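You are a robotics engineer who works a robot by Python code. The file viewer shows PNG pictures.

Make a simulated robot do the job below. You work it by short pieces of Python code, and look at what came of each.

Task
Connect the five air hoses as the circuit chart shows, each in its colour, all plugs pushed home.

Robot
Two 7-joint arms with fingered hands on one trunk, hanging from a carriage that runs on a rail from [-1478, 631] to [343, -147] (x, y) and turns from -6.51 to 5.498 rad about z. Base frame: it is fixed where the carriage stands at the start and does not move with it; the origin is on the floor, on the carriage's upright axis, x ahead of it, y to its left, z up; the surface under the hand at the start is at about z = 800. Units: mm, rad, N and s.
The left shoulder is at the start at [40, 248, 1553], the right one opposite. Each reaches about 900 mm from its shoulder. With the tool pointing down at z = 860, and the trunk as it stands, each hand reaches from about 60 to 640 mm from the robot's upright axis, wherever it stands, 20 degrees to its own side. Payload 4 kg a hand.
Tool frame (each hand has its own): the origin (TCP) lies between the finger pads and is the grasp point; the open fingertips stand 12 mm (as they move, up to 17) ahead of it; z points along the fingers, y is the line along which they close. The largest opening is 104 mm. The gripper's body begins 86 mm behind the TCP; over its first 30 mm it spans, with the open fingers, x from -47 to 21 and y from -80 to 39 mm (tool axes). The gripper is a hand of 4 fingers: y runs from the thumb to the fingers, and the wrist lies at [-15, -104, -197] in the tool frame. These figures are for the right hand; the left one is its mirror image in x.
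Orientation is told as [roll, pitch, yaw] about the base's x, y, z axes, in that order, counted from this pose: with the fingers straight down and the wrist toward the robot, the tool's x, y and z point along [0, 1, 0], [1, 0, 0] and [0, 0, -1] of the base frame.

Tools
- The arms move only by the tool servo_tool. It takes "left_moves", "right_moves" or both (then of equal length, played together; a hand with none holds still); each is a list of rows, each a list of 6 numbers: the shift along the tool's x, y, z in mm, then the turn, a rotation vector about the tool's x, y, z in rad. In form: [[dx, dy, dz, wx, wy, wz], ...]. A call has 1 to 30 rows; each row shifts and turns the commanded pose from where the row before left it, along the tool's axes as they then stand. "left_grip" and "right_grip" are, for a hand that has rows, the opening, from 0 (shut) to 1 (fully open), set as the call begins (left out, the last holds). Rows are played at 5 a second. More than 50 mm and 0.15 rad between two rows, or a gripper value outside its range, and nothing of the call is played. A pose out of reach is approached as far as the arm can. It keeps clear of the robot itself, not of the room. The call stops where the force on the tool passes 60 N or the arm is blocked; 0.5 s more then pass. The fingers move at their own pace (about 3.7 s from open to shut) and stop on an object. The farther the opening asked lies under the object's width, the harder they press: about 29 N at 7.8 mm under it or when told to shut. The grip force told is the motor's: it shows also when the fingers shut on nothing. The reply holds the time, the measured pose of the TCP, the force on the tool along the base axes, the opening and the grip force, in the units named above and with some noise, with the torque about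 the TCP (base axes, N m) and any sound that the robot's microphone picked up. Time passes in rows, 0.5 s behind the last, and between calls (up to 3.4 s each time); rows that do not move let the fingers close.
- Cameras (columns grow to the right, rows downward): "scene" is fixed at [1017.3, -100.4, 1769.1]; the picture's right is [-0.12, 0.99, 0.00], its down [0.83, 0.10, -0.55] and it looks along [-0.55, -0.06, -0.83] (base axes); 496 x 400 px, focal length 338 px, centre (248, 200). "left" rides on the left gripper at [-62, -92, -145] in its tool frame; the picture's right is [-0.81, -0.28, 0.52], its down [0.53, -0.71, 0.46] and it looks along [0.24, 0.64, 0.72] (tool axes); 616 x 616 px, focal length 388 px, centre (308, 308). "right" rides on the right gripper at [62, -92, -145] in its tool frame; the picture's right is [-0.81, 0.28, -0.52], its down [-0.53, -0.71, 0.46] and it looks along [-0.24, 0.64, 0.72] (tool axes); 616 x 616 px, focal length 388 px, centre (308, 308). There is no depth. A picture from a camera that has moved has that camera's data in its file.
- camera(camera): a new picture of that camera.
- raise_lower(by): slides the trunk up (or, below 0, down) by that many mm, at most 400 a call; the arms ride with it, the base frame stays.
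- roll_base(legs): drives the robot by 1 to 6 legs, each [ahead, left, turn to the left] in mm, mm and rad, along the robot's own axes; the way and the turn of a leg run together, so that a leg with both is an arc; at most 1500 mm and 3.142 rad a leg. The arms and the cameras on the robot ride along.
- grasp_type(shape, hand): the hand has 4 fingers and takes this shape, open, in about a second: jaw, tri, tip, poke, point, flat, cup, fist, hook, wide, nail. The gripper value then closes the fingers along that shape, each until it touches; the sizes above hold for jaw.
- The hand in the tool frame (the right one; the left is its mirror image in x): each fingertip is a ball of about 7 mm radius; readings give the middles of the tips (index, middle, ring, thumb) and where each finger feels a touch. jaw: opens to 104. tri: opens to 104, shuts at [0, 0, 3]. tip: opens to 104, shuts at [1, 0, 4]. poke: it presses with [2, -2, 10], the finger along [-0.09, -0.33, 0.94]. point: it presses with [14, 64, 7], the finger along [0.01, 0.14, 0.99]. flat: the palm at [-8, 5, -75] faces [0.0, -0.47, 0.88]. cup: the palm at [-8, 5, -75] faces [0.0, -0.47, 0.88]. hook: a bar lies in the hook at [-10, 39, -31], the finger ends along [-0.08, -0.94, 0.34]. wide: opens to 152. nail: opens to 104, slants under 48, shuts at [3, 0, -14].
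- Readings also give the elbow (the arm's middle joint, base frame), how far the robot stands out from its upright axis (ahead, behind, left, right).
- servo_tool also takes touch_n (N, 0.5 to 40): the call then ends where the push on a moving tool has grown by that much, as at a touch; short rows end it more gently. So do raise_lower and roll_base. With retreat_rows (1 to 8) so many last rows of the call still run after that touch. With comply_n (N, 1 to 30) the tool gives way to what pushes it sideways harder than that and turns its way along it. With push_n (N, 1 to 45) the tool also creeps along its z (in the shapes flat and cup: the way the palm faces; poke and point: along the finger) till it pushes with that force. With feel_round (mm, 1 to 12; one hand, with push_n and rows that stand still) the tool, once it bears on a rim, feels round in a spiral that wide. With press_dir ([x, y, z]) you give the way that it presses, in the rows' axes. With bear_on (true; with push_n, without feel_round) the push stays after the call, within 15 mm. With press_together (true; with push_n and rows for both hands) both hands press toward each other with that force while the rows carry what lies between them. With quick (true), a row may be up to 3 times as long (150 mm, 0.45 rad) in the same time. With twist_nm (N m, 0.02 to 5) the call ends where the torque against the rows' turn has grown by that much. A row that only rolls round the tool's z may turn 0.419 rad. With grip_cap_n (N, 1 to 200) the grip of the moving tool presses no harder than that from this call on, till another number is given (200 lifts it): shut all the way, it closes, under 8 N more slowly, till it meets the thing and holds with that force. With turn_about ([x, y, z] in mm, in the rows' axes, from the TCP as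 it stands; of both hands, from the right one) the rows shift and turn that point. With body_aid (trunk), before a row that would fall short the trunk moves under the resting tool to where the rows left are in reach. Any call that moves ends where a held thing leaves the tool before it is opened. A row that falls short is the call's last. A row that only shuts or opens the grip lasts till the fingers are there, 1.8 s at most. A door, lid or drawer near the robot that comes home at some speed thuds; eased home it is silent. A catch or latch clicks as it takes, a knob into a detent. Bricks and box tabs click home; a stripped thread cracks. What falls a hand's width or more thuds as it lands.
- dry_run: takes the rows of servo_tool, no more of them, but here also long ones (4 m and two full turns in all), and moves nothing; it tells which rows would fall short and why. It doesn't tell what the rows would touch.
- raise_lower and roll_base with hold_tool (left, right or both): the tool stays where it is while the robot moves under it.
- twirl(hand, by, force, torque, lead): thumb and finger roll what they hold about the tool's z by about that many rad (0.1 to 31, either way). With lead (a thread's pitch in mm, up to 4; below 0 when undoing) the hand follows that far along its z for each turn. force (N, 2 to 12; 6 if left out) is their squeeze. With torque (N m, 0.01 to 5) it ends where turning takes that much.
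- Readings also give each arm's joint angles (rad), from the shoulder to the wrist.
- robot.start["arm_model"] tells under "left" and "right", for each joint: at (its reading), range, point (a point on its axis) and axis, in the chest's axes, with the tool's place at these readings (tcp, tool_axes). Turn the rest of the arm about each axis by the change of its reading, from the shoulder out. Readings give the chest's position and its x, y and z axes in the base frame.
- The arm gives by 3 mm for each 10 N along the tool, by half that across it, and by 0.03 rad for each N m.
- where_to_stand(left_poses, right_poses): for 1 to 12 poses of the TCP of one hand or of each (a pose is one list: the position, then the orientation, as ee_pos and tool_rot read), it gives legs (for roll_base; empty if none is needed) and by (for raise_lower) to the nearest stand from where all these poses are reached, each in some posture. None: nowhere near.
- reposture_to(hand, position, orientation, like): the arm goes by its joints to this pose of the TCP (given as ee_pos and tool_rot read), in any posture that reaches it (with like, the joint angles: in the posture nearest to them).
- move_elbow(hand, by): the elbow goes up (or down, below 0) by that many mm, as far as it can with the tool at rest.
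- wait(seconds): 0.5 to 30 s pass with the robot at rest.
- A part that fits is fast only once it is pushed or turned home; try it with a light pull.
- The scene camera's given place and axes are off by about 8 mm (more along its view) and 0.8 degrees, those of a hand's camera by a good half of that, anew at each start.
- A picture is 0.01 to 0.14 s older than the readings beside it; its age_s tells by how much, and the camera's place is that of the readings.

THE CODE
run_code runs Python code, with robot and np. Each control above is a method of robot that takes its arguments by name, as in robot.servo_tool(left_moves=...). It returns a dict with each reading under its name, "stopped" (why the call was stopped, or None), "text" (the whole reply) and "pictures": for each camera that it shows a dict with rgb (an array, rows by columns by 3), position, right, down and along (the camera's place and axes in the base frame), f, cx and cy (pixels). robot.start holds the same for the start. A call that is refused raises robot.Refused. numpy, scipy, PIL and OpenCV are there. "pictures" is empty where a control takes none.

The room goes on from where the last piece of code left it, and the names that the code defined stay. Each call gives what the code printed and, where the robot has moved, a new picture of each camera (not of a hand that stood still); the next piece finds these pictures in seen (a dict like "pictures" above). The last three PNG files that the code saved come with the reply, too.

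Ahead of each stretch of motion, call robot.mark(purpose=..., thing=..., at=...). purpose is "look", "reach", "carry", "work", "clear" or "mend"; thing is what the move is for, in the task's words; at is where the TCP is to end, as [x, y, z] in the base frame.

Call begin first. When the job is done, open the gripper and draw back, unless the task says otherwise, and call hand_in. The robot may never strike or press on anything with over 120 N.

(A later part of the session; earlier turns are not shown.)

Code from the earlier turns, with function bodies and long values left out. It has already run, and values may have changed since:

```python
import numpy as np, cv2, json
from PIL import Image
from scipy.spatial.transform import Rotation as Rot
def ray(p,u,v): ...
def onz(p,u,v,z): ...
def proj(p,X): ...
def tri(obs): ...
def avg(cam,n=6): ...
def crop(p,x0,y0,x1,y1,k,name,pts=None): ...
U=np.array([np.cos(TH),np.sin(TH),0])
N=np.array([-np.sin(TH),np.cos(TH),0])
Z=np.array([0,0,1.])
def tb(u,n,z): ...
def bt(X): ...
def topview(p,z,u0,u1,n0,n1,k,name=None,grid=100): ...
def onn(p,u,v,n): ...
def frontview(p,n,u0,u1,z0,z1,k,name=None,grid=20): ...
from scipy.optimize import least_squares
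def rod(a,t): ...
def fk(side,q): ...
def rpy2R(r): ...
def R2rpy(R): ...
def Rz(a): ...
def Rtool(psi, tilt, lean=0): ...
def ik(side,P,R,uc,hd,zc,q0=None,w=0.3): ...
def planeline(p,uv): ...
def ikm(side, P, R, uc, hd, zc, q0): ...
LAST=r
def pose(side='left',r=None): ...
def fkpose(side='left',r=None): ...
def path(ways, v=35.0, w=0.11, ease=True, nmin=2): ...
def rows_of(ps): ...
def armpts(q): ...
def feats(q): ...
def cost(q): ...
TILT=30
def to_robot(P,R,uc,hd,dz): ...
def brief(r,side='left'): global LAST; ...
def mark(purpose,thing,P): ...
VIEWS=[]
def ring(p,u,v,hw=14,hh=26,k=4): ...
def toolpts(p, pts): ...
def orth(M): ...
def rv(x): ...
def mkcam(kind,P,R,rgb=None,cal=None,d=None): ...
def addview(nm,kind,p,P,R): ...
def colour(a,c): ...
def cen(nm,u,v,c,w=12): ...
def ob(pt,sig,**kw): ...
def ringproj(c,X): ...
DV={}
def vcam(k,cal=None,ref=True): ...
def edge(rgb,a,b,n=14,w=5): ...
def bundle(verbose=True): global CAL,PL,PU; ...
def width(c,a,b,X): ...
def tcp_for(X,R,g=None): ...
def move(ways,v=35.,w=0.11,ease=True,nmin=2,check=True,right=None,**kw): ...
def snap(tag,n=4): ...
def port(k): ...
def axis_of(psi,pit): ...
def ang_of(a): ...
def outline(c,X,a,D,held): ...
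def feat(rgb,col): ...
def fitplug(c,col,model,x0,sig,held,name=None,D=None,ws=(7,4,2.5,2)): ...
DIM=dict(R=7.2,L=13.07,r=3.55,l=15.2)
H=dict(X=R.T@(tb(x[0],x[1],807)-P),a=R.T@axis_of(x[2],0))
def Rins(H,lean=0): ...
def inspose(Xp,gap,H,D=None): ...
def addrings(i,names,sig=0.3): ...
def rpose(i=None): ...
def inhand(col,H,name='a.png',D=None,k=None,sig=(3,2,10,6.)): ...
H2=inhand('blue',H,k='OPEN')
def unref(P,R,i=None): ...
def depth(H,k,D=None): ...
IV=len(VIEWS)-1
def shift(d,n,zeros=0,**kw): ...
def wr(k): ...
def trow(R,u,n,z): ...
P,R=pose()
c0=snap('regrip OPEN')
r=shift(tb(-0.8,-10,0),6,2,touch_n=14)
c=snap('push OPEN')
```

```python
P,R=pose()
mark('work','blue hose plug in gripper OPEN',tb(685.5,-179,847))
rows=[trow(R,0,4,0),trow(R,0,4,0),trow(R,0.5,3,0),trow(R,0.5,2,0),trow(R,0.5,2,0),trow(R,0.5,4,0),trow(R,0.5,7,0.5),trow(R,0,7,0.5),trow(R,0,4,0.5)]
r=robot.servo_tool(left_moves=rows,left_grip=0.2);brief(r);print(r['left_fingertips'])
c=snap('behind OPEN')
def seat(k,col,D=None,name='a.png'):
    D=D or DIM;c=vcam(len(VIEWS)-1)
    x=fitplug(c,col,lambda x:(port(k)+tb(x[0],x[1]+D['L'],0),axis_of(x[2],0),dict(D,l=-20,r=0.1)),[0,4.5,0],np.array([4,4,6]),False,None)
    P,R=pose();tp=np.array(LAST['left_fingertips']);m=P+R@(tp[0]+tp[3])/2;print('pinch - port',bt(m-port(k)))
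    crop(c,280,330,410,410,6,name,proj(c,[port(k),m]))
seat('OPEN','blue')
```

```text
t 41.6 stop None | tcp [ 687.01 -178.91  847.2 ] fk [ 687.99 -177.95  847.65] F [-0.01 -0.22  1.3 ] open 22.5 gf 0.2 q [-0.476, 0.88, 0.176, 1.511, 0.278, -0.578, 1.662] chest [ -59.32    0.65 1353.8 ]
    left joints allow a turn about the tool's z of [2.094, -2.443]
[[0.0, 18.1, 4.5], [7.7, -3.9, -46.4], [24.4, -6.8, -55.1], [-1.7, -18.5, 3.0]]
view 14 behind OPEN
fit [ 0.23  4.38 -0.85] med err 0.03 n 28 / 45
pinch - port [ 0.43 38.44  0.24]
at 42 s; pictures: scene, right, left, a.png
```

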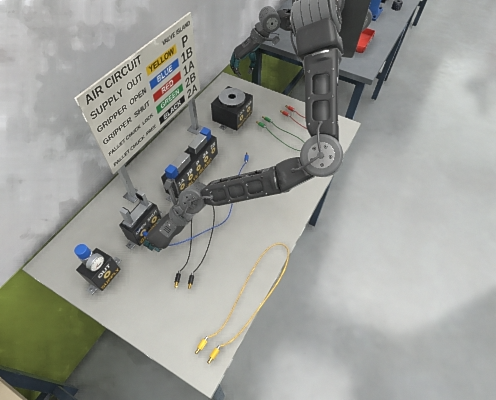

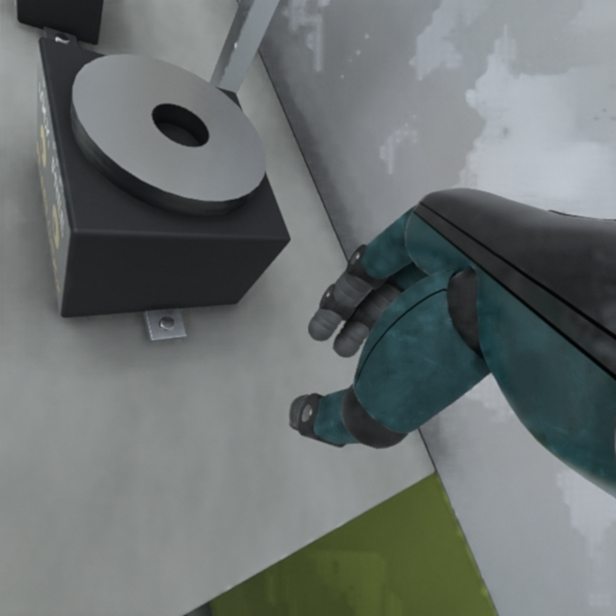

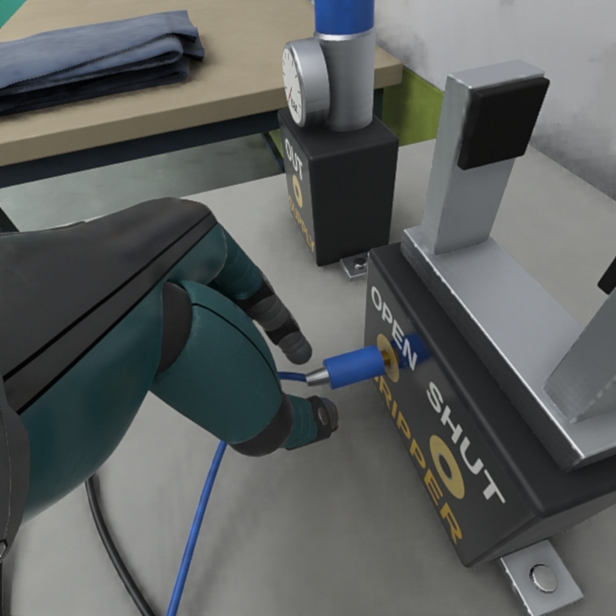

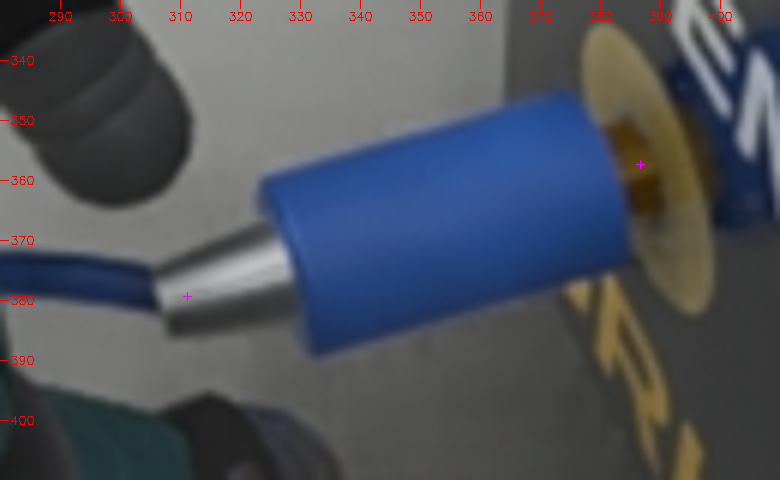

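```python
P,R=pose()
r=robot.servo_tool(left_moves=[trow(R,0,-0.5,0)]+[[0]*6]*7,left_grip=0.0);brief(r);wr('OPEN')
r=shift(tb(-0.8,-20,0),8,2,touch_n=20);wr('OPEN')
c=snap('shoulder push OPEN');crop(c,280,330,410,410,6,'a.png')
```

```text
t 44.3 stop None | tcp [ 686.11 -177.33  844.9 ] fk [ 687.01 -176.73  845.83] F [ 0.59  2.43 -0.6 ] open 0.2 gf 29.2 q [-0.475, 0.876, 0.175, 1.51, 0.276, -0.579, 1.662] chest [ -59.3     1.09 1353.8 ]
    left_mean force [2.24, 1.33, 0.26]
    left_touch [[-3.9, 0.2, 1.2], None, None, [-1.0, -4.7, 1.9]]
    right_mean force [0.11, -0.01, 0.09]
    left joints allow a turn about the tool's z of [2.094, -2.443]
F [1.54 2.1  0.26] M at hole (Nmm) [  4. -34. -94.] tips [-1.7, 2.9, 5.0] [3.2, -5.9, 2.8]
t 46.5 stop None | tcp [ 687.42 -186.24  843.1 ] fk [ 687.57 -185.04  841.74] F [ 5.67 17.54 -0.8 ] open 0.2 gf 28.9 q [-0.412, 0.878, 0.124, 1.487, 0.258, -0.609, 1.676] chest [ -59.24    4.27 1353.4 ]
    left_mean force [11.35, 14.05, 0.47]
    left_touch [[-2.8, -0.7, -1.0], None, None, [2.5, -1.3, -1.7]]
    right_mean force [-0.12, -0.28, -0.11]
    left joints allow a turn about the tool's z of [2.094, -2.443]
    heard snap
F [ 4.92 17.38  0.47] M at hole (Nmm) [ 21.   0. -42.] tips [-2.9, 2.1, 2.3] [6.8, 1.3, -0.2]
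view 15 shoulder push OPEN
at 47 s; pictures: scene, right, left, a.png
```

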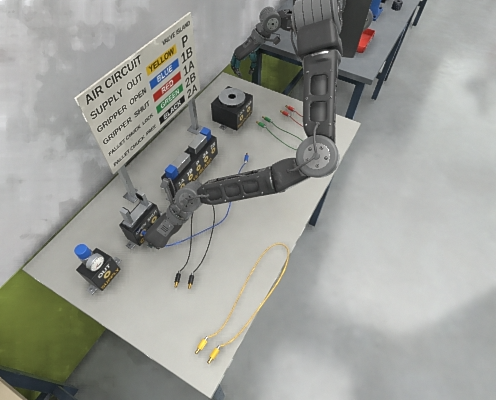

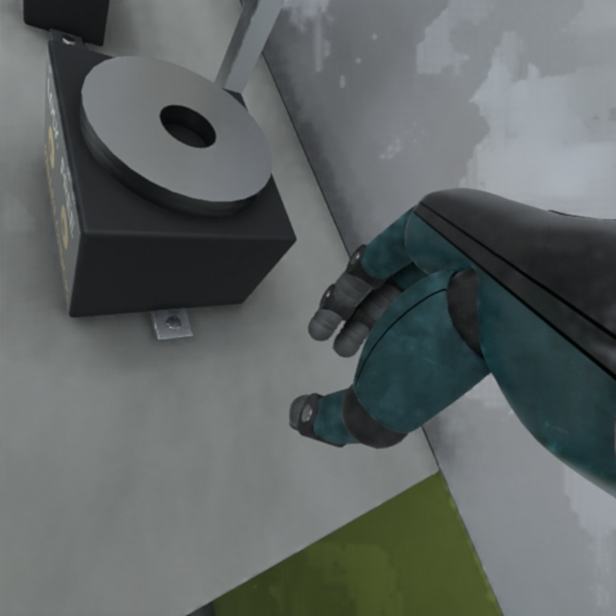

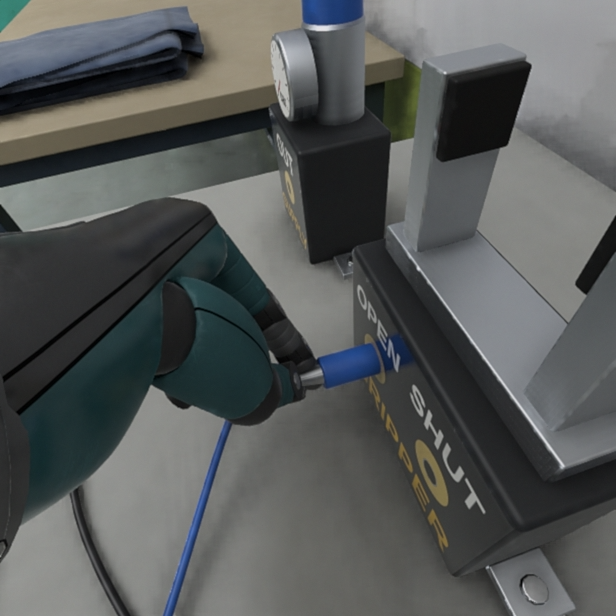

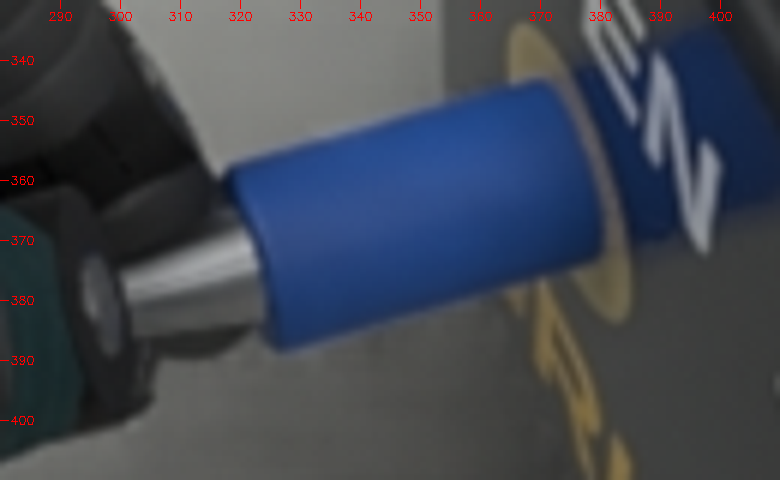

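```python
P,R=pose()
mark('work','blue hose plug in gripper OPEN',tb(686.5,-201,847))
rows=[trow(R,0.3,5,0),trow(R,0.3,5,0),trow(R,0,4,0)]+[[0]*6]*3+[trow(R,0,-3,0),trow(R,0,-5,0),trow(R,0,-5,0),trow(R,0,-2.5,0)]
r=robot.servo_tool(left_moves=rows,left_grip=0.22);brief(r);print(r['left_fingertips'])
c=snap('check OPEN');seat('OPEN','blue')
```

```text
t 48.8 stop None | tcp [ 687.07 -199.43  847.1 ] fk [ 686.22 -200.29  847.68] F [ 0.35 -0.07  0.  ] open 24.0 gf 0.1 q [-0.396, 0.876, 0.12, 1.489, 0.265, -0.606, 1.663] chest [ -59.35   -0.56 1354.8 ]
    left joints allow a turn about the tool's z of [1.92, -2.443]
[[0.4, 18.9, 4.1], [8.2, -3.6, -47.1], [25.8, -6.6, -54.6], [0.0, -20.5, 3.6]]
view 16 check OPEN
fit [ 0.19  6.43 -0.49] med err 0.17 n 19 / 45
pinch - port [-0.1  18.82 -0.44]
at 49 s; pictures: scene, right, left, a.png
```

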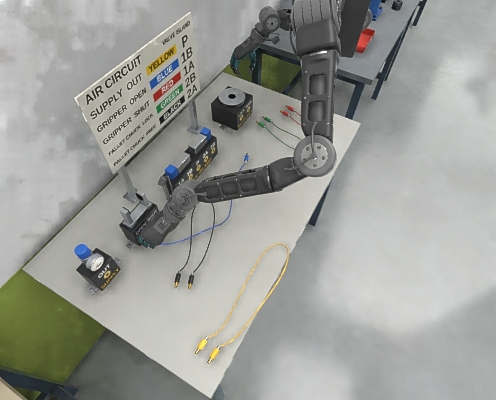

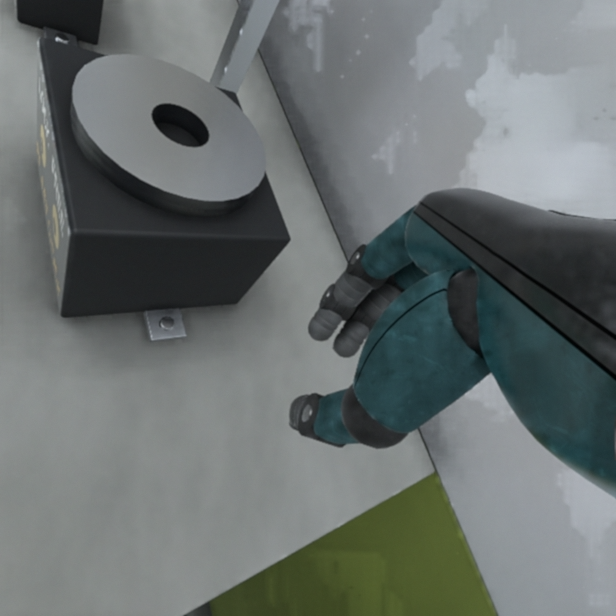

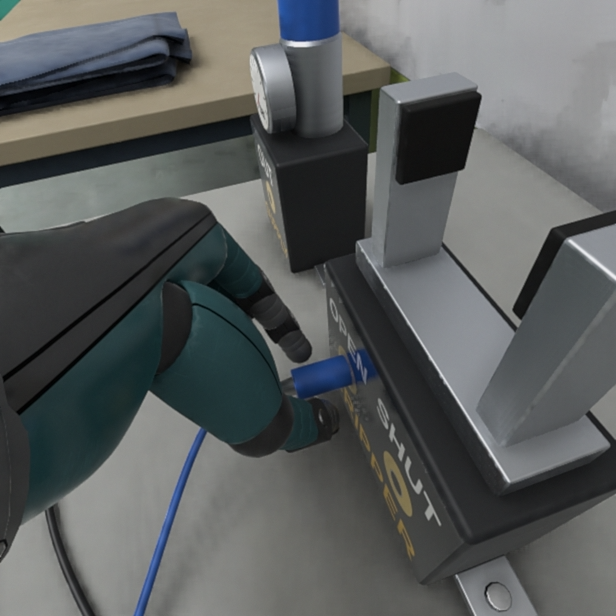

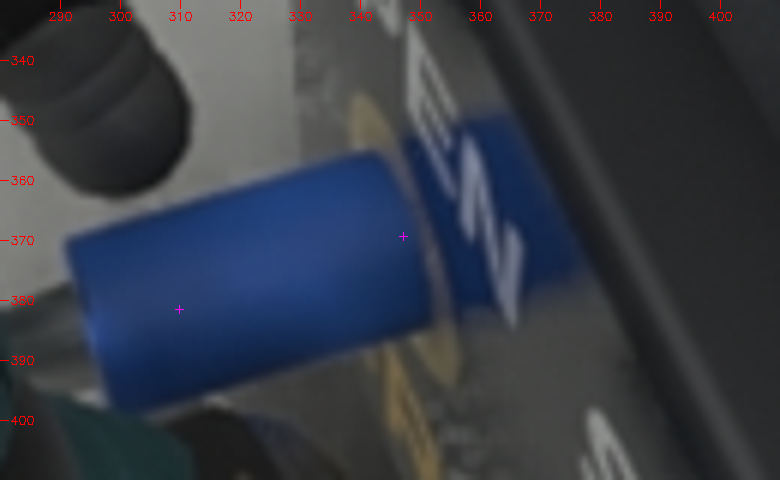

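```python
def pull(k,n=7.):
    P,R=pose()
    r=robot.servo_tool(left_moves=[[0]*6]*8+[trow(R,0,n/3,0)]*3+[[0]*6]*2,left_grip=0.0);brief(r);wr(k)
    c=snap('pull '+k);crop(c,280,330,410,410,5,'a.png')
pull('OPEN')
def scene():
    p,_=avg('scene');return mkcam('scene',np.zeros(3),np.eye(3),p['rgb'])
cs=scene();topview(cs,807,150,310,-180,-50,6,'b.png',10)
```

```text
t 52.4 stop None | tcp [ 684.25 -198.68  846.2 ] fk [ 685.32 -198.    845.71] F [ 2.97 -8.74 -1.1 ] open 6.8 gf 29.1 q [-0.414, 0.871, 0.133, 1.496, 0.26, -0.597, 1.667] chest [ -58.94   -1.26 1353.2 ]
    left_mean force [-0.86, -9.57, -0.11]
    left_touch [[-1.8, 6.1, 3.5], None, None, [-1.7, -7.0, 1.6]]
    right_mean force [-0.27, 0.0, 0.18]
    left joints allow a turn about the tool's z of [2.094, -2.443]
F [ 2.97 -9.14 -0.11] M at hole (Nmm) [ 56.  67. -38.] tips [-1.2, 11.1, 3.9] [-0.9, -11.8, 3.1]
view 17 pull OPEN
at 52 s; pictures: scene, left, a.png, b.png
```

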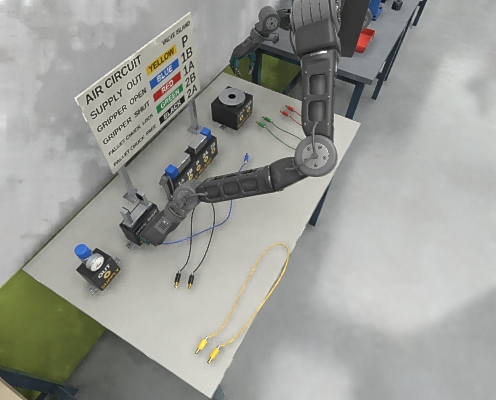

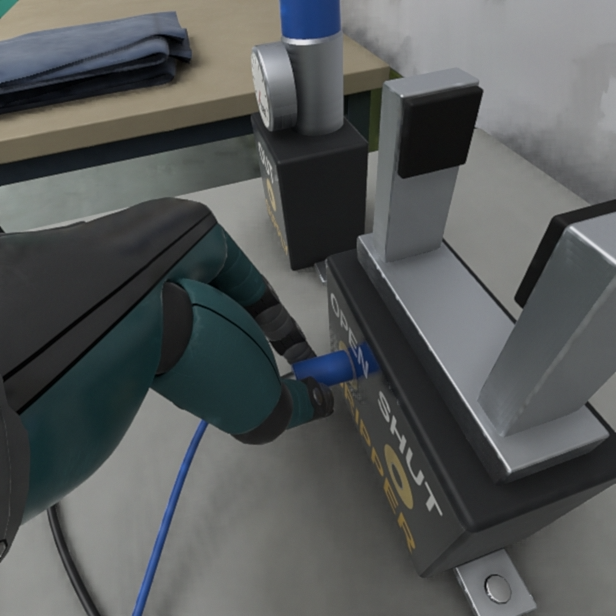

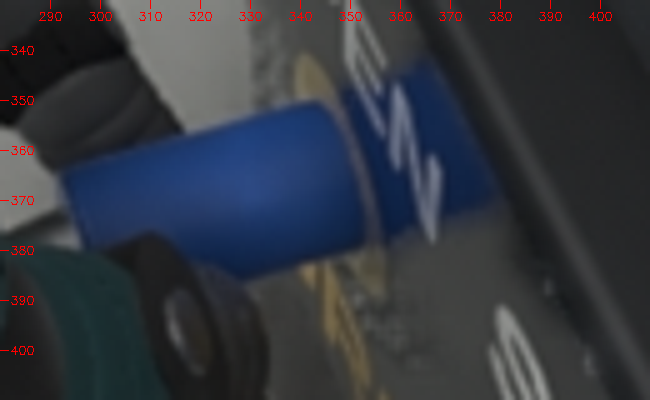

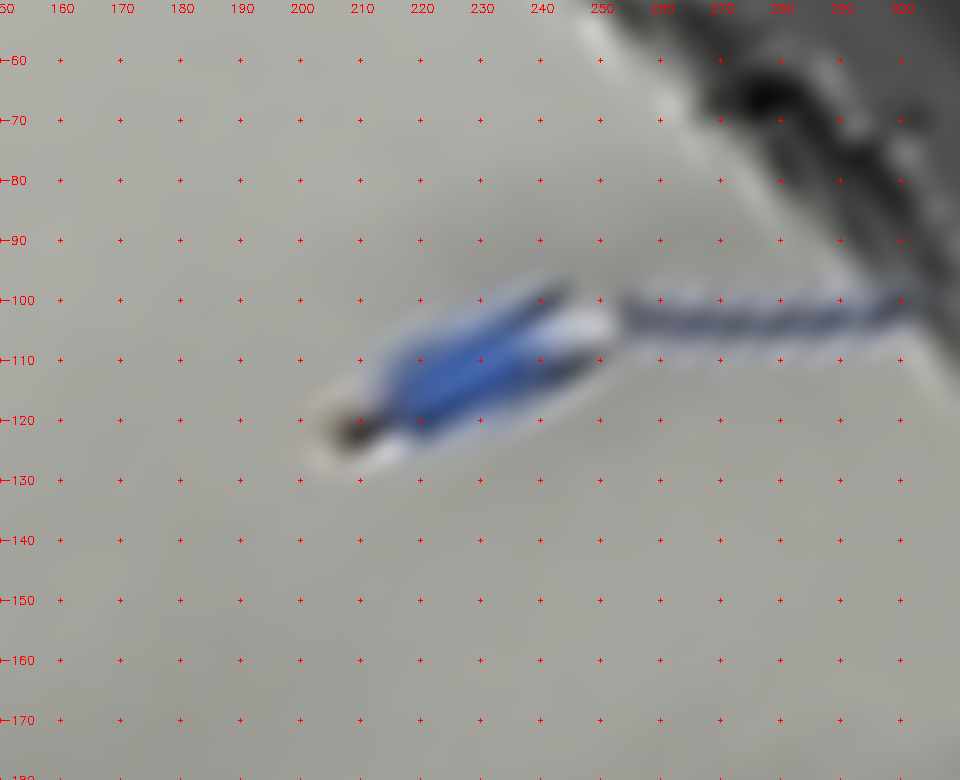

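```python
def leave_and_go(ways,thing,right=None,grip=0.25,v=38,w=0.12,dry=False,back=4.):
    # open the pinch, then rise off the plug and flow on through ways
    P,R=pose();P0=P+N*1.0
    pre=[trow(R,0,-back/2,0)]*2+[[0.]*6]*3
    allw=[(P0,R),(P0+tb(0,14,32),R)]+ways
    ps=path(allw,v,w);a=dict(left_moves=pre+rows_of(ps))
    if right is not None:
        pr=path([pose('right')]+right,nmin=len(a['left_moves']));a['right_moves']=rows_of(pr)
    d=robot.dry_run(**a);print(len(a['left_moves']),'rows',d['text'].split('left fingertips')[0])
    if dry: return
    if 'every row is in reach' not in d['text']: raise RuntimeError('reach')
    mark('reach',thing,ways[-1][0])
    r=robot.servo_tool(**a,left_grip=grip);brief(r);return r
def hover(u,n,psi,h=20):
    R=Rtool(psi,TILT);return tcp_for(tb(u,n,807+h),R),R
def findplug(col,u,n,psi,D=None,z=807):
    c=snap('over '+col)
    x=fitplug(c,col,lambda x:(tb(x[0],x[1],z),axis_of(x[2],0)),[u,n,psi],np.array([8,8,15]),True,'a.png',D,ws=(10,7,4,2.5,2))
    return x
r=leave_and_go([(tb(450,-115,900),Rtool(-30,TILT)),hover(250,-108,-62,55),hover(230,-111,-64)],'second blue hose plug')
x=findplug('blue',230,-111,-64)
```

```text
21 rows every row is in reach

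t 57.0 stop None | tcp [ 230.63 -107.66  830.7 ] fk [ 230.94 -107.84  831.36] F [ 0.04 -0.85 -0.1 ] open 28.4 gf 0.1 q [-1.084, 0.387, 0.103, 2.169, 0.967, -0.386, -0.084] chest [ -60.73   -0.39 1352.7 ]
    left joints allow a turn about the tool's z of [0.175, -0.524]
view 18 over blue
fit [ 230.17 -110.23  -66.28] med err 0.2 n 32 / 32
at 57 s; pictures: scene, left, a.png
```

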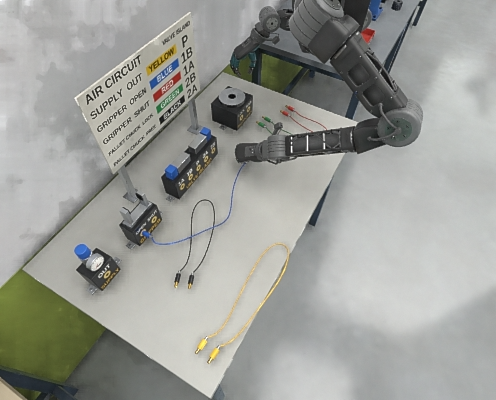

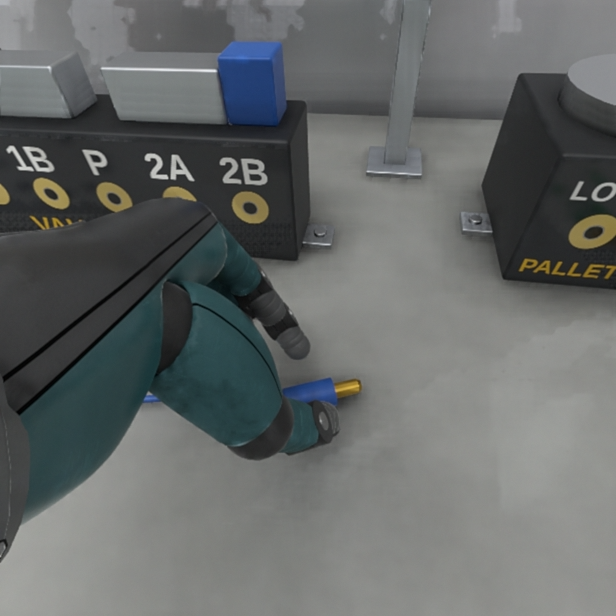

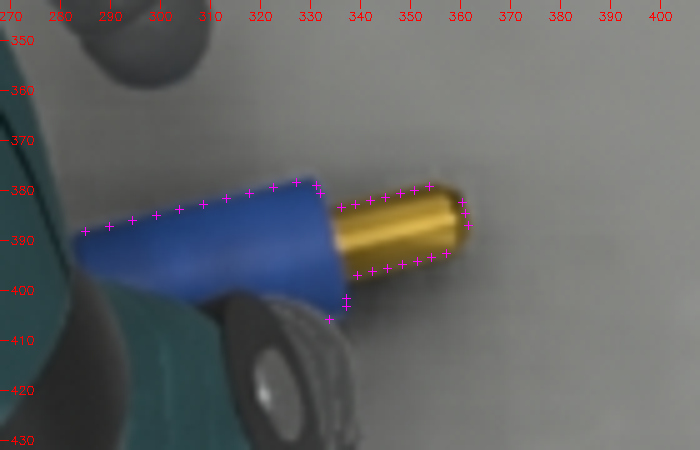

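```python
addrings(18,['B1','B2']);o=ring(vcam(18),594,231,hw=22,hh=24);print(o,ringproj(vcam(18),port('LOCK')))
ob('scr1',0.8,V18=(319.5,230.5));bundle(False)
def grasp(col,x,thing,D=None,z=807,back=0.5):
    global H
    R=Rtool(x[2],TILT);X=tb(x[0],x[1],806.)-axis_of(x[2],0)*back
    w=unref(tcp_for(X,R),R);mark('reach',thing,w[0])
    r=move([w],v=5,touch_n=2.5)
    r=robot.servo_tool(left_moves=[[0]*6]*9,left_grip=0.0);brief(r);print(r['left_fingertips'])
    c=snap('gripped '+col)
    y=fitplug(c,col,lambda x:(tb(x[0],x[1],z),axis_of(x[2],0)),x,np.array([5,5,9]),True,'a.png',D)
    P,R=pose();H=dict(X=R.T@(tb(y[0],y[1],z)-P),a=R.T@axis_of(y[2],0));print(H)
x=fitplug(vcam(18),'blue',lambda x:(tb(x[0],x[1],807),axis_of(x[2],0)),x,np.array([8,8,15]),True)
grasp('blue',x,'second blue hose plug')
```

```text
B1 [ 51.38 193.49] [2.01 2.2 ] [10.96 21.09]
B2 [250.29 207.56] [1.81 1.88] [15.1  19.41]
(array([594.11, 231.66]), array([16.23, 24.64]), np.float64(0.994947289479927)) [594.9 230.7]
chi2 88.0 134 cal {'left': array([ 1.4 , -2.56, -1.28,  4.87,  7.4 ,  2.19]), 'right': array([ 3.23, -6.91,  0.6 , -9.81, -2.94,  0.45]), 'scene': array([ 2.9 , -5.65, -3.48, 23.14, 15.71, -4.36])} sd left [0.46 0.46 0.72 1.18 1.34 1.14]
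plane [-219.78    0.62  843.91  799.58] [0.42 0.86 0.63 0.47]
{'OUT': 844.9, 'OPEN': 686.2, 'SHUT': 631.9, 'A1': 479.5, 'B1': 431.7, 'P': 383.5, 'A2': 335.3, 'B2': 287.3, 'LOCK': 80.4, 'FREE': 25.2}
res ('cBR', 0) [-2.35 -0.39]
res ('cBR', 1) [ 2.49 -1.22]
fit [ 230.95 -110.75  -66.45] med err 0.18 n 32 / 32
t 58.9 stop None | tcp [ 235.96 -112.23  811.4 ] fk [ 234.46 -112.92  812.62] F [-0.38  0.38  0.  ] open 28.7 gf 0.0 q [-1.025, 0.457, 0.058, 2.094, 1.028, -0.356, -0.124] chest [ -60.51   -0.4  1352.7 ]
    left_touch [None, None, None, [4.5, -23.4, 11.9]]
    left joints allow a turn about the tool's z of [0.0, -0.524]
t 61.6 stop None | tcp [ 236.01 -112.1   811.4 ] fk [ 234.29 -112.93  812.58] F [-0.09 -0.8   0.7 ] open 11.8 gf 12.9 q [-1.025, 0.457, 0.058, 2.094, 1.028, -0.356, -0.124] chest [ -60.6    -0.44 1352.7 ]
    left_mean force [-0.03, 0.17, 1.44]
    left_touch [[-0.1, 8.7, 3.9], None, None, [0.0, -5.5, 3.1]]
    right_mean force [-0.1, -0.12, 0.03]
    left joints allow a turn about the tool's z of [0.0, -0.524]
[[-1.9, 12.7, 2.2], [8.4, -2.0, -57.8], [25.2, -3.7, -65.8], [-0.4, -11.0, 3.8]]
view 19 gripped blue
fit [ 233.7  -113.87  -70.9 ] med err 0.19 n 32 / 32
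{'X': array([-0.25,  0.73,  5.22]), 'a': array([-0.86, -0.08,  0.5 ])}
at 62 s; pictures: scene, left, a.png
```

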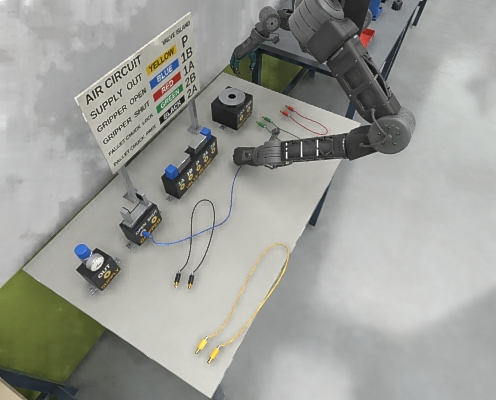

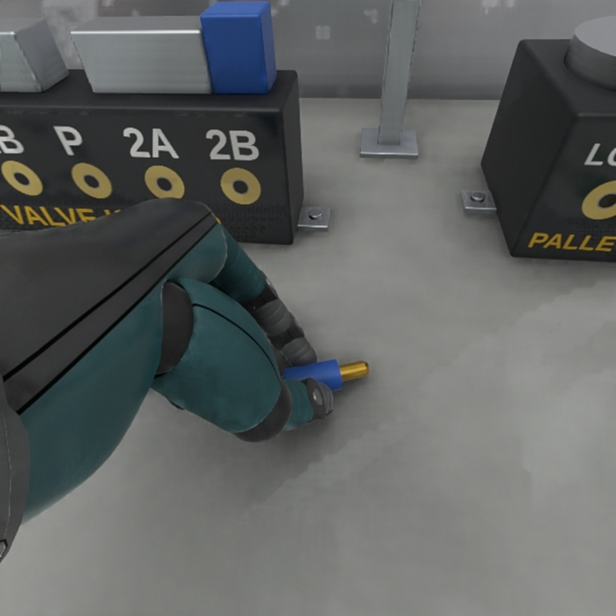

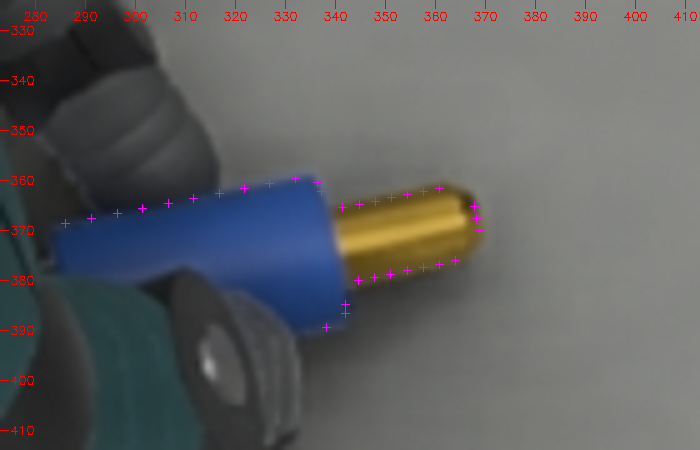

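```python
def carry(k,col,via,thing,D=None,v=36,w=0.12,rings=None,right=None,lift=True):
    global H2,IV
    P,R=pose();Hn=dict(X=H['X'],a=(H['a']+np.array([-.875,0,.484]))/np.linalg.norm(H['a']+np.array([-.875,0,.484])))
    Pi,Ri=inspose(port(k),9,Hn,D);mark('carry',thing,Pi)
    ways=([(P+tb(0,0,30),R)] if lift else [])+[(a,Ri if b is None else b) for a,b in via]+[(Pi+N*25+Z*3,Ri),(Pi,Ri)]
    r=move(ways,v=v,w=w,right=right);print(r['left_fingertips'])
    c=snap('pre '+k);IV=len(VIEWS)-1
    addrings(IV,rings or [k]);bundle(False);print(DV.get(IV))
    H2=inhand(col,H,k=k,D=D);print(H2)
carry('B1','blue',[(tb(330,-118,862),Rtool(-30,TILT))],'second blue hose plug to valve port 1B',rings=['A1','B1','P'])
```

```text
t 64.7 stop stopped in row 4 (left hand): the held thing left the tool; the commanded pose is now the measured one | tcp [ 249.44 -113.    854.3 ] fk [ 247.97 -113.05  853.14] F [-0.47 -0.42  0.7 ] open 0.4 gf 0.0 q [-1.154, 0.862, -0.058, 2.246, -0.562, -0.3, 1.843] chest [ -60.11   -0.56 1352.5 ]
    left joints allow a turn about the tool's z of [4.887, -2.443]
    stopped in row 4 (left hand) the held thing left the tool; the commanded pose is now the measured one
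[[-1.6, 9.1, 3.7], [7.9, -3.3, -48.2], [25.0, -6.4, -54.8], [0.0, -6.4, 3.2]]
view 20 pre B1
A1 [ 71.25 199.85] [-2.7  -1.41] [ 8.46 17.96]
chi2 93.3 136 cal {'left': array([ 1.57, -2.25, -1.  ,  4.92,  8.15,  1.65]), 'right': array([  3.42,  -6.71,   0.44, -10.18,  -2.83,   0.44]), 'scene': array([ 3.07, -5.89, -3.89, 23.28, 15.74, -4.28])} sd left [0.45 0.42 0.69 1.17 1.29 1.08]
plane [-219.81    0.56  843.88  799.53] [0.41 0.86 0.6  0.46]
{'OUT': 845.0, 'OPEN': 686.5, 'SHUT': 632.2, 'A1': 480.0, 'B1': 431.9, 'P': 383.8, 'A2': 335.6, 'B2': 287.6, 'LOCK': 80.8, 'FREE': 25.5}
res ('cBR', 0) [-2.35 -0.26]
res ('cBR', 1) [ 2.49 -1.04]
[-0.62  0.04 -0.69  0.82  0.78 -0.69]
fit [ -8.23  -3.24 -30.73  -5.14] med err 0.17 n 5 / 32
plug psi,pitch [-65.4 -30.9] tip [ 232.04 -121.39  831.45]
port [ 431.88 -219.8   843.88] tip-port [-199.84   98.4   -12.43]
{'X': array([8.47, 1.38, 3.92]), 'a': array([-0.48, -0.14,  0.87])}
at 65 s; pictures: scene, left, a.png
```

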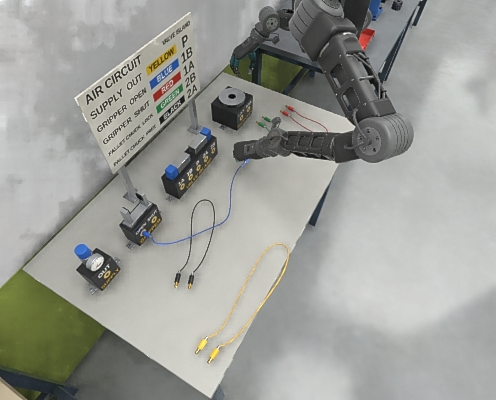

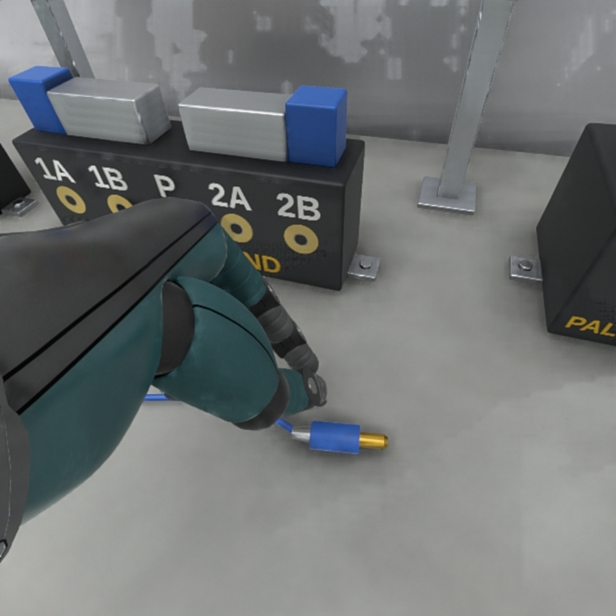

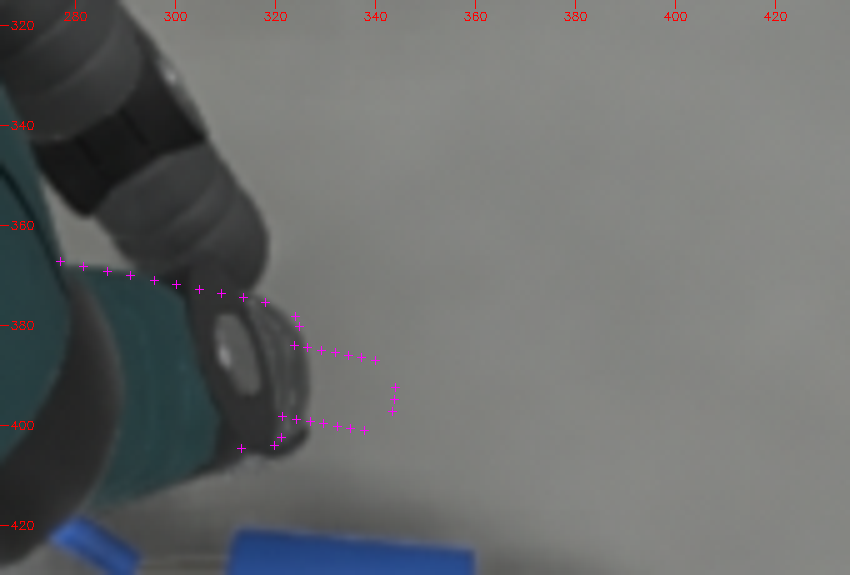

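```python
c=vcam(20);X=bt(onz(c,335,437,807));a_=ang_of(onz(c,388,442,807)-onz(c,295,434,807));print(X,a_)
xa=fitplug(c,'blue',lambda x:(tb(x[0],x[1],807),axis_of(x[2],0)),[X[0],X[1],a_[0]],np.array([8,8,15]),False)
print(VIEWS[20]['r']['text'][-250:])
KP=dict(blueA=(xa[0],xa[1],812,xa[2]),mid=(330,-118,862,-35),B1=(432,-195,847,0),green=(38,-150,812,-8),LOCK=(81,-195,847,0),green2=(-2,-142,812,-8),B2=(288,-195,847,0),red=(-73,-95,812,-5))
for hd,zc,uc in [(-1.63,1353,-250),(-1.63,1450,-250),(-1.63,1450,-60),(-1.63,1280,-250)]:
    print(hd,zc,uc)
    for k,(u,n,z,psi) in KP.items():
        q,e,el,m=ikm('left',tb(u,n,z),Rtool(psi,30),uc,hd,zc,[-.6,.5,0,2,0,-.6,1.2]);print('  ',k,q,round(e),el.round(),round(m,2))
```

```text
[ 232.95 -108.73  807.  ] (np.float64(-78.17485238688809), np.float64(0.0))
fit [ 233.09 -108.81  -79.09] med err 0.2 n 45 / 45
.0, 576.0, 402.0]
chest position: [-55.5, 23.1, 1352.5]
chest axes: [[-0.0587, -0.9983, 0.0003], [0.9983, -0.0587, 0.0004], [-0.0003, 0.0004, 1.0]]
stopped in row 4 (left hand): the held thing left the tool; the commanded pose is now the measured one
-1.63 1353 -250
   blueA [-0.79  0.73  0.3   1.67  1.82 -0.76 -0.79] 0 [ 156.  261. 1166.] 0.36
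   mid [-0.62  0.2   0.71  1.87  1.07 -0.83 -0.03] 0 [  20.  228. 1084.] 0.53
   B1 [-0.42  0.44  0.4   1.7   0.17 -0.71  1.3 ] 0 [ 107.  184. 1079.] 0.73
   green [-0.66  0.66 -0.67  2.11 -0.87 -1.21  2.49] 0 [ 120.  245. 1126.] 0.4
   LOCK [-0.62  0.55 -0.51  2.18 -0.74 -1.28  2.32] 0 [  96.  235. 1106.] 0.33
   green2 [-0.63  0.61 -0.79  2.09 -0.95 -1.29  2.51] 0 [ 105.  242. 1116.] 0.42
   B2 [-0.64  0.34  0.2   2.02 -0.22 -0.82  1.67] 0 [  50.  233. 1091.] 0.49
   red [-0.7   0.49 -0.93  2.02 -1.14 -1.4   2.62] 0 [  60.  257. 1113.] 0.39
-1.63 1450 -250
   blueA [-0.06  1.18 -1.09  1.29  0.3   0.5   1.22] 0 [ 272.  139. 1302.] 1.1
   mid [-0.65  1.22 -0.41  1.55  1.7   0.31  0.32] 0 [ 262.  197. 1334.] 0.5
   B1 [-0.34  0.62  0.05  1.36 -0.09 -0.46  1.82] 0 [ 157.  166. 1193.] 0.81
   green [-0.67  0.37 -0.51  1.74 -1.07 -0.9   2.53] 0 [  36.  240. 1191.] 0.47
   LOCK [-0.58  0.38 -0.47  1.84 -0.87 -1.05  2.42] 0 [  50.  218. 1178.] 0.58
   green2 [-0.67  0.34 -0.59  1.73 -1.13 -0.97  2.58] 0 [  24.  240. 1189.] 0.42
   B2 [-0.54  0.42  0.01  1.69 -0.45 -0.65  2.01] 0 [  79.  208. 1179.] 0.62
   red [-0.73  0.26 -0.72  1.66 -1.3  -1.11  2.73] 0 [  -9.  250. 1196.] 0.27
-1.63 1450 -60
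   blueA [-0.67  0.78 -0.39  1.69  2.09 -0.16 -1.08] 0 [ 352.  240. 1246.] 0.48
   mid [-0.84  0.91 -0.34  1.91 -0.97 -0.51  2.58] 0 [ 376.  258. 1289.] 0.31
   B1 [-0.58  0.38 -0.06  1.76 -0.56 -0.72  2.09] 0 [ 253.  217. 1180.] 0.58
   green [-0.56  0.11 -0.88  1.51 -1.29 -1.21  2.67] 0 [ 147.  198. 1165.] 0.33
   LOCK [-0.51  0.12 -0.83  1.65 -1.15 -1.32  2.57] 0 [ 156.  183. 1156.] 0.43
   green2 [-0.55  0.05 -0.95  1.42 -1.32 -1.27  2.72] 0 [ 127.  189. 1163.] 0.28
   B2 [-0.59  0.39 -0.43  1.84 -0.85 -1.01  2.4 ] 0 [ 242.  220. 1180.] 0.57
   red [-0.58 -0.09 -1.03  1.2  -1.42 -1.39  2.9 ] 0 [  79.  181. 1174.] 0.11
-1.63 1280 -250
   blueA [-0.61  0.28  0.69  1.89  1.36 -1.32 -0.62] 0 [  46.  229. 1015.] 0.54
   mid [-0.59  0.15  0.83  2.06  1.01 -1.04  0.07] 0 [  10.  221. 1005.] 0.46
   B1 [-0.45  0.44  0.51  1.89  0.25 -0.9   1.22] 0 [ 106.  191. 1009.] 0.62
   green [-0.67  0.79 -0.7   2.36 -0.8  -1.38  2.43] 0 [ 155.  244. 1075.] 0.16
   LOCK [-0.65  0.6  -0.48  2.41 -0.68 -1.43  2.21] 0 [ 110.  241. 1045.] 0.1
   green2 [-0.64  0.71 -0.83  2.33 -0.9  -1.45  2.43] 0 [ 134.  242. 1059.] 0.18
   B2 [-0.65  0.26  0.31  2.23 -0.09 -0.97  1.46] 0 [  28.  233. 1015.] 0.28
   red [-0.71  0.57 -1.01  2.25 -1.15 -1.55  2.51] 0 [  82.  263. 1052.] 0.26
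at 65 s; pictures: none, as the robot has not moved
```

```python
print('neighbour bench corner',bt(onz(cs,248,40.5,800)),bt(onz(cs,248,40.5,900)),bt(onn(cs,248,40.5,-490)))
def roll_to(uc,turn=0,**kw):
    A=np.array(LAST['chest axes']);d=(uc-bt(LAST['chest position'])[0])*U
    legs=[[float(A[0]@d),float(A[1]@d),0]]+([[0,0,turn]] if turn else [])
    r=robot.roll_base(legs=legs,**kw);brief(r);print('right',bt(r['right_ee_pos']),bt(r['right_elbow']),r['robot x, y, heading']);return r
mark('mend','second blue hose plug',pose()[0])
r=roll_to(-250,hold_tool='left')
```

```text
neighbour bench corner [-483.65 -509.    800.  ] [-332.   -424.86  900.  ] [-449.4  -490.    822.58]
t 67.3 stop None | tcp [ 249.78 -112.53  853.9 ] fk [ 250.09 -111.4   853.16] F [-0.04  0.09  0.  ] open 0.0 gf 3.2 q [-1.171, 1.501, -0.18, 2.162, -1.11, -0.585, 2.911] chest [-125.91    0.48 1352.7 ]
    cut short leg 1
right [-164.1  -311.07  909.5 ] [-483.62    6.22 1086.2 ] [-118.1, 51.1, -1.627]
at 67 s; pictures: scene, right
```

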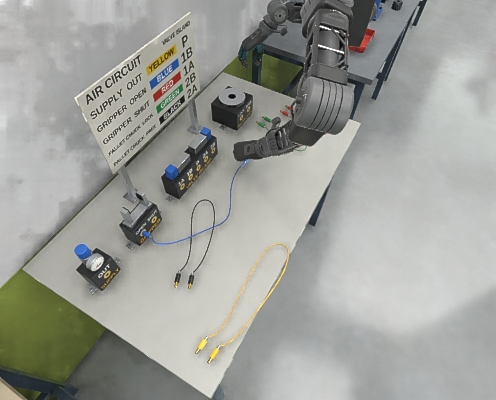

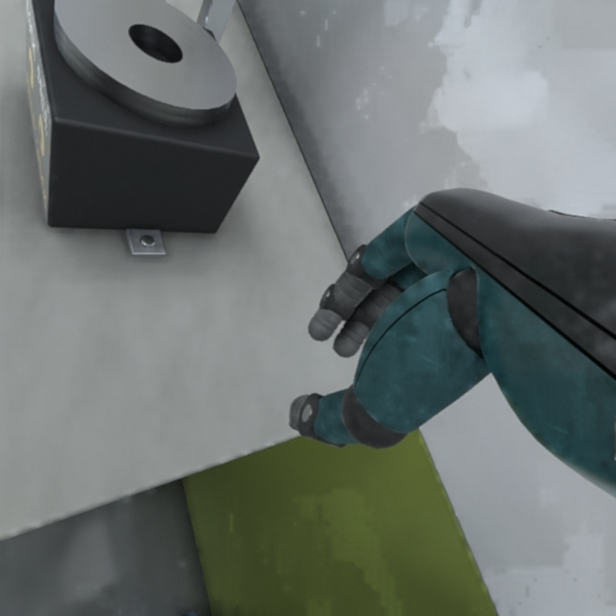

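```python
print(bt(LAST['left_elbow']))
def swivel(P,R,uc,hd,zc,q,zs):
    C=tb(uc,0,zc);Rc=Rz(hd);Pl=Rc.T@(P-C);Rl=Rc.T@R
    for ze in zs:
        def f(q):
            p,Rr,pts=fk('left',q);return np.r_[p-Pl,200*Rot.from_matrix(Rr@Rl.T).as_rotvec(),0.2*(pts[3][2]+zc-ze)]
        q=least_squares(f,q).x;print('  ',ze,q)
q=np.array(LAST['left_joint angles'])
swivel(*pose(),-126,-1.629,1353,q,range(1310,1040,-25))
w=hover(xa[0],xa[1],xa[2]);move([w],check='only')
```

```text
[ 421.06  166.7  1315.7 ]
   1310 [-1.25  1.44 -0.07  2.16 -1.1  -0.54  2.86]
   1285 [-1.26  1.17  0.06  2.16 -0.96 -0.31  2.53]
   1260 [-1.22  0.95  0.12  2.16 -0.45 -0.17  1.88]
   1235 [-1.17  0.76  0.18  2.16  0.51 -0.18  0.79]
   1210 [-1.12  0.57  0.23  2.16  0.94 -0.3   0.24]
   1185 [-1.07  0.39  0.29  2.16  1.07 -0.45 -0.01]
   1160 [-1.01  0.21  0.36  2.16  1.1  -0.61 -0.18]
   1135 [-0.92  0.02  0.45  2.16  1.09 -0.78 -0.32]
   1110 [-0.8  -0.21  0.58  2.16  1.04 -1.   -0.47]
   1085 [-0.43 -0.57  0.95  2.16  0.86 -1.37 -0.76]
   1060 [-0.32 -0.62  1.06  2.16  0.81 -1.45 -0.83]
6 rows: every row is in reach
at 67 s; pictures: scene
```

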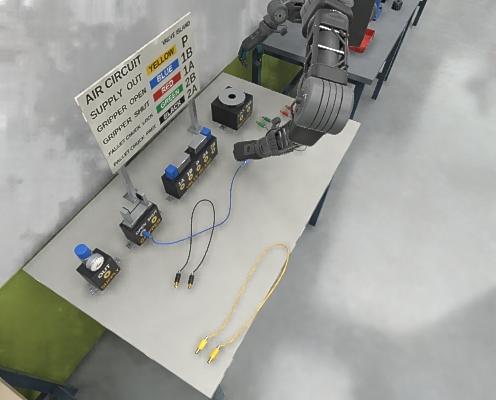

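```python
w=hover(xa[0],xa[1],xa[2],95)
mark('mend','second blue hose plug',w[0])
r=roll_to(-250)
r=robot.reposture_to(hand='left',position=[float(v) for v in w[0]],orientation=[float(v) for v in R2rpy(w[1])],like=[-0.7,0.25,0.7,1.95,1.35,-1.3,-0.6]);brief(r);print(bt(r['left_elbow']))
```

```text
t 69.2 stop None | tcp [ 126.31 -113.18  853.5 ] fk [ 126.66 -112.06  853.04] F [-0.07 -0.35 -0.1 ] open 0.3 gf 3.3 q [-1.169, 1.499, -0.18, 2.162, -1.11, -0.585, 2.909] chest [-249.23    1.52 1352.4 ]
right [-288.56 -311.93  907.4 ] [-606.03   10.48 1089.2 ] [-230.3, 101.7, -1.633]
t 73.8 stop None | tcp [ 234.23 -108.95  905.7 ] fk [ 234.73 -107.33  906.26] F [-0.24 -0.97 -1.2 ] open 0.0 gf 3.3 q [-0.646, 0.309, 0.707, 1.941, 1.393, -1.319, -0.565] chest [-249.36    1.57 1352.  ]
[  54.    237.61 1095.7 ]
at 74 s; pictures: scene, right, left
```

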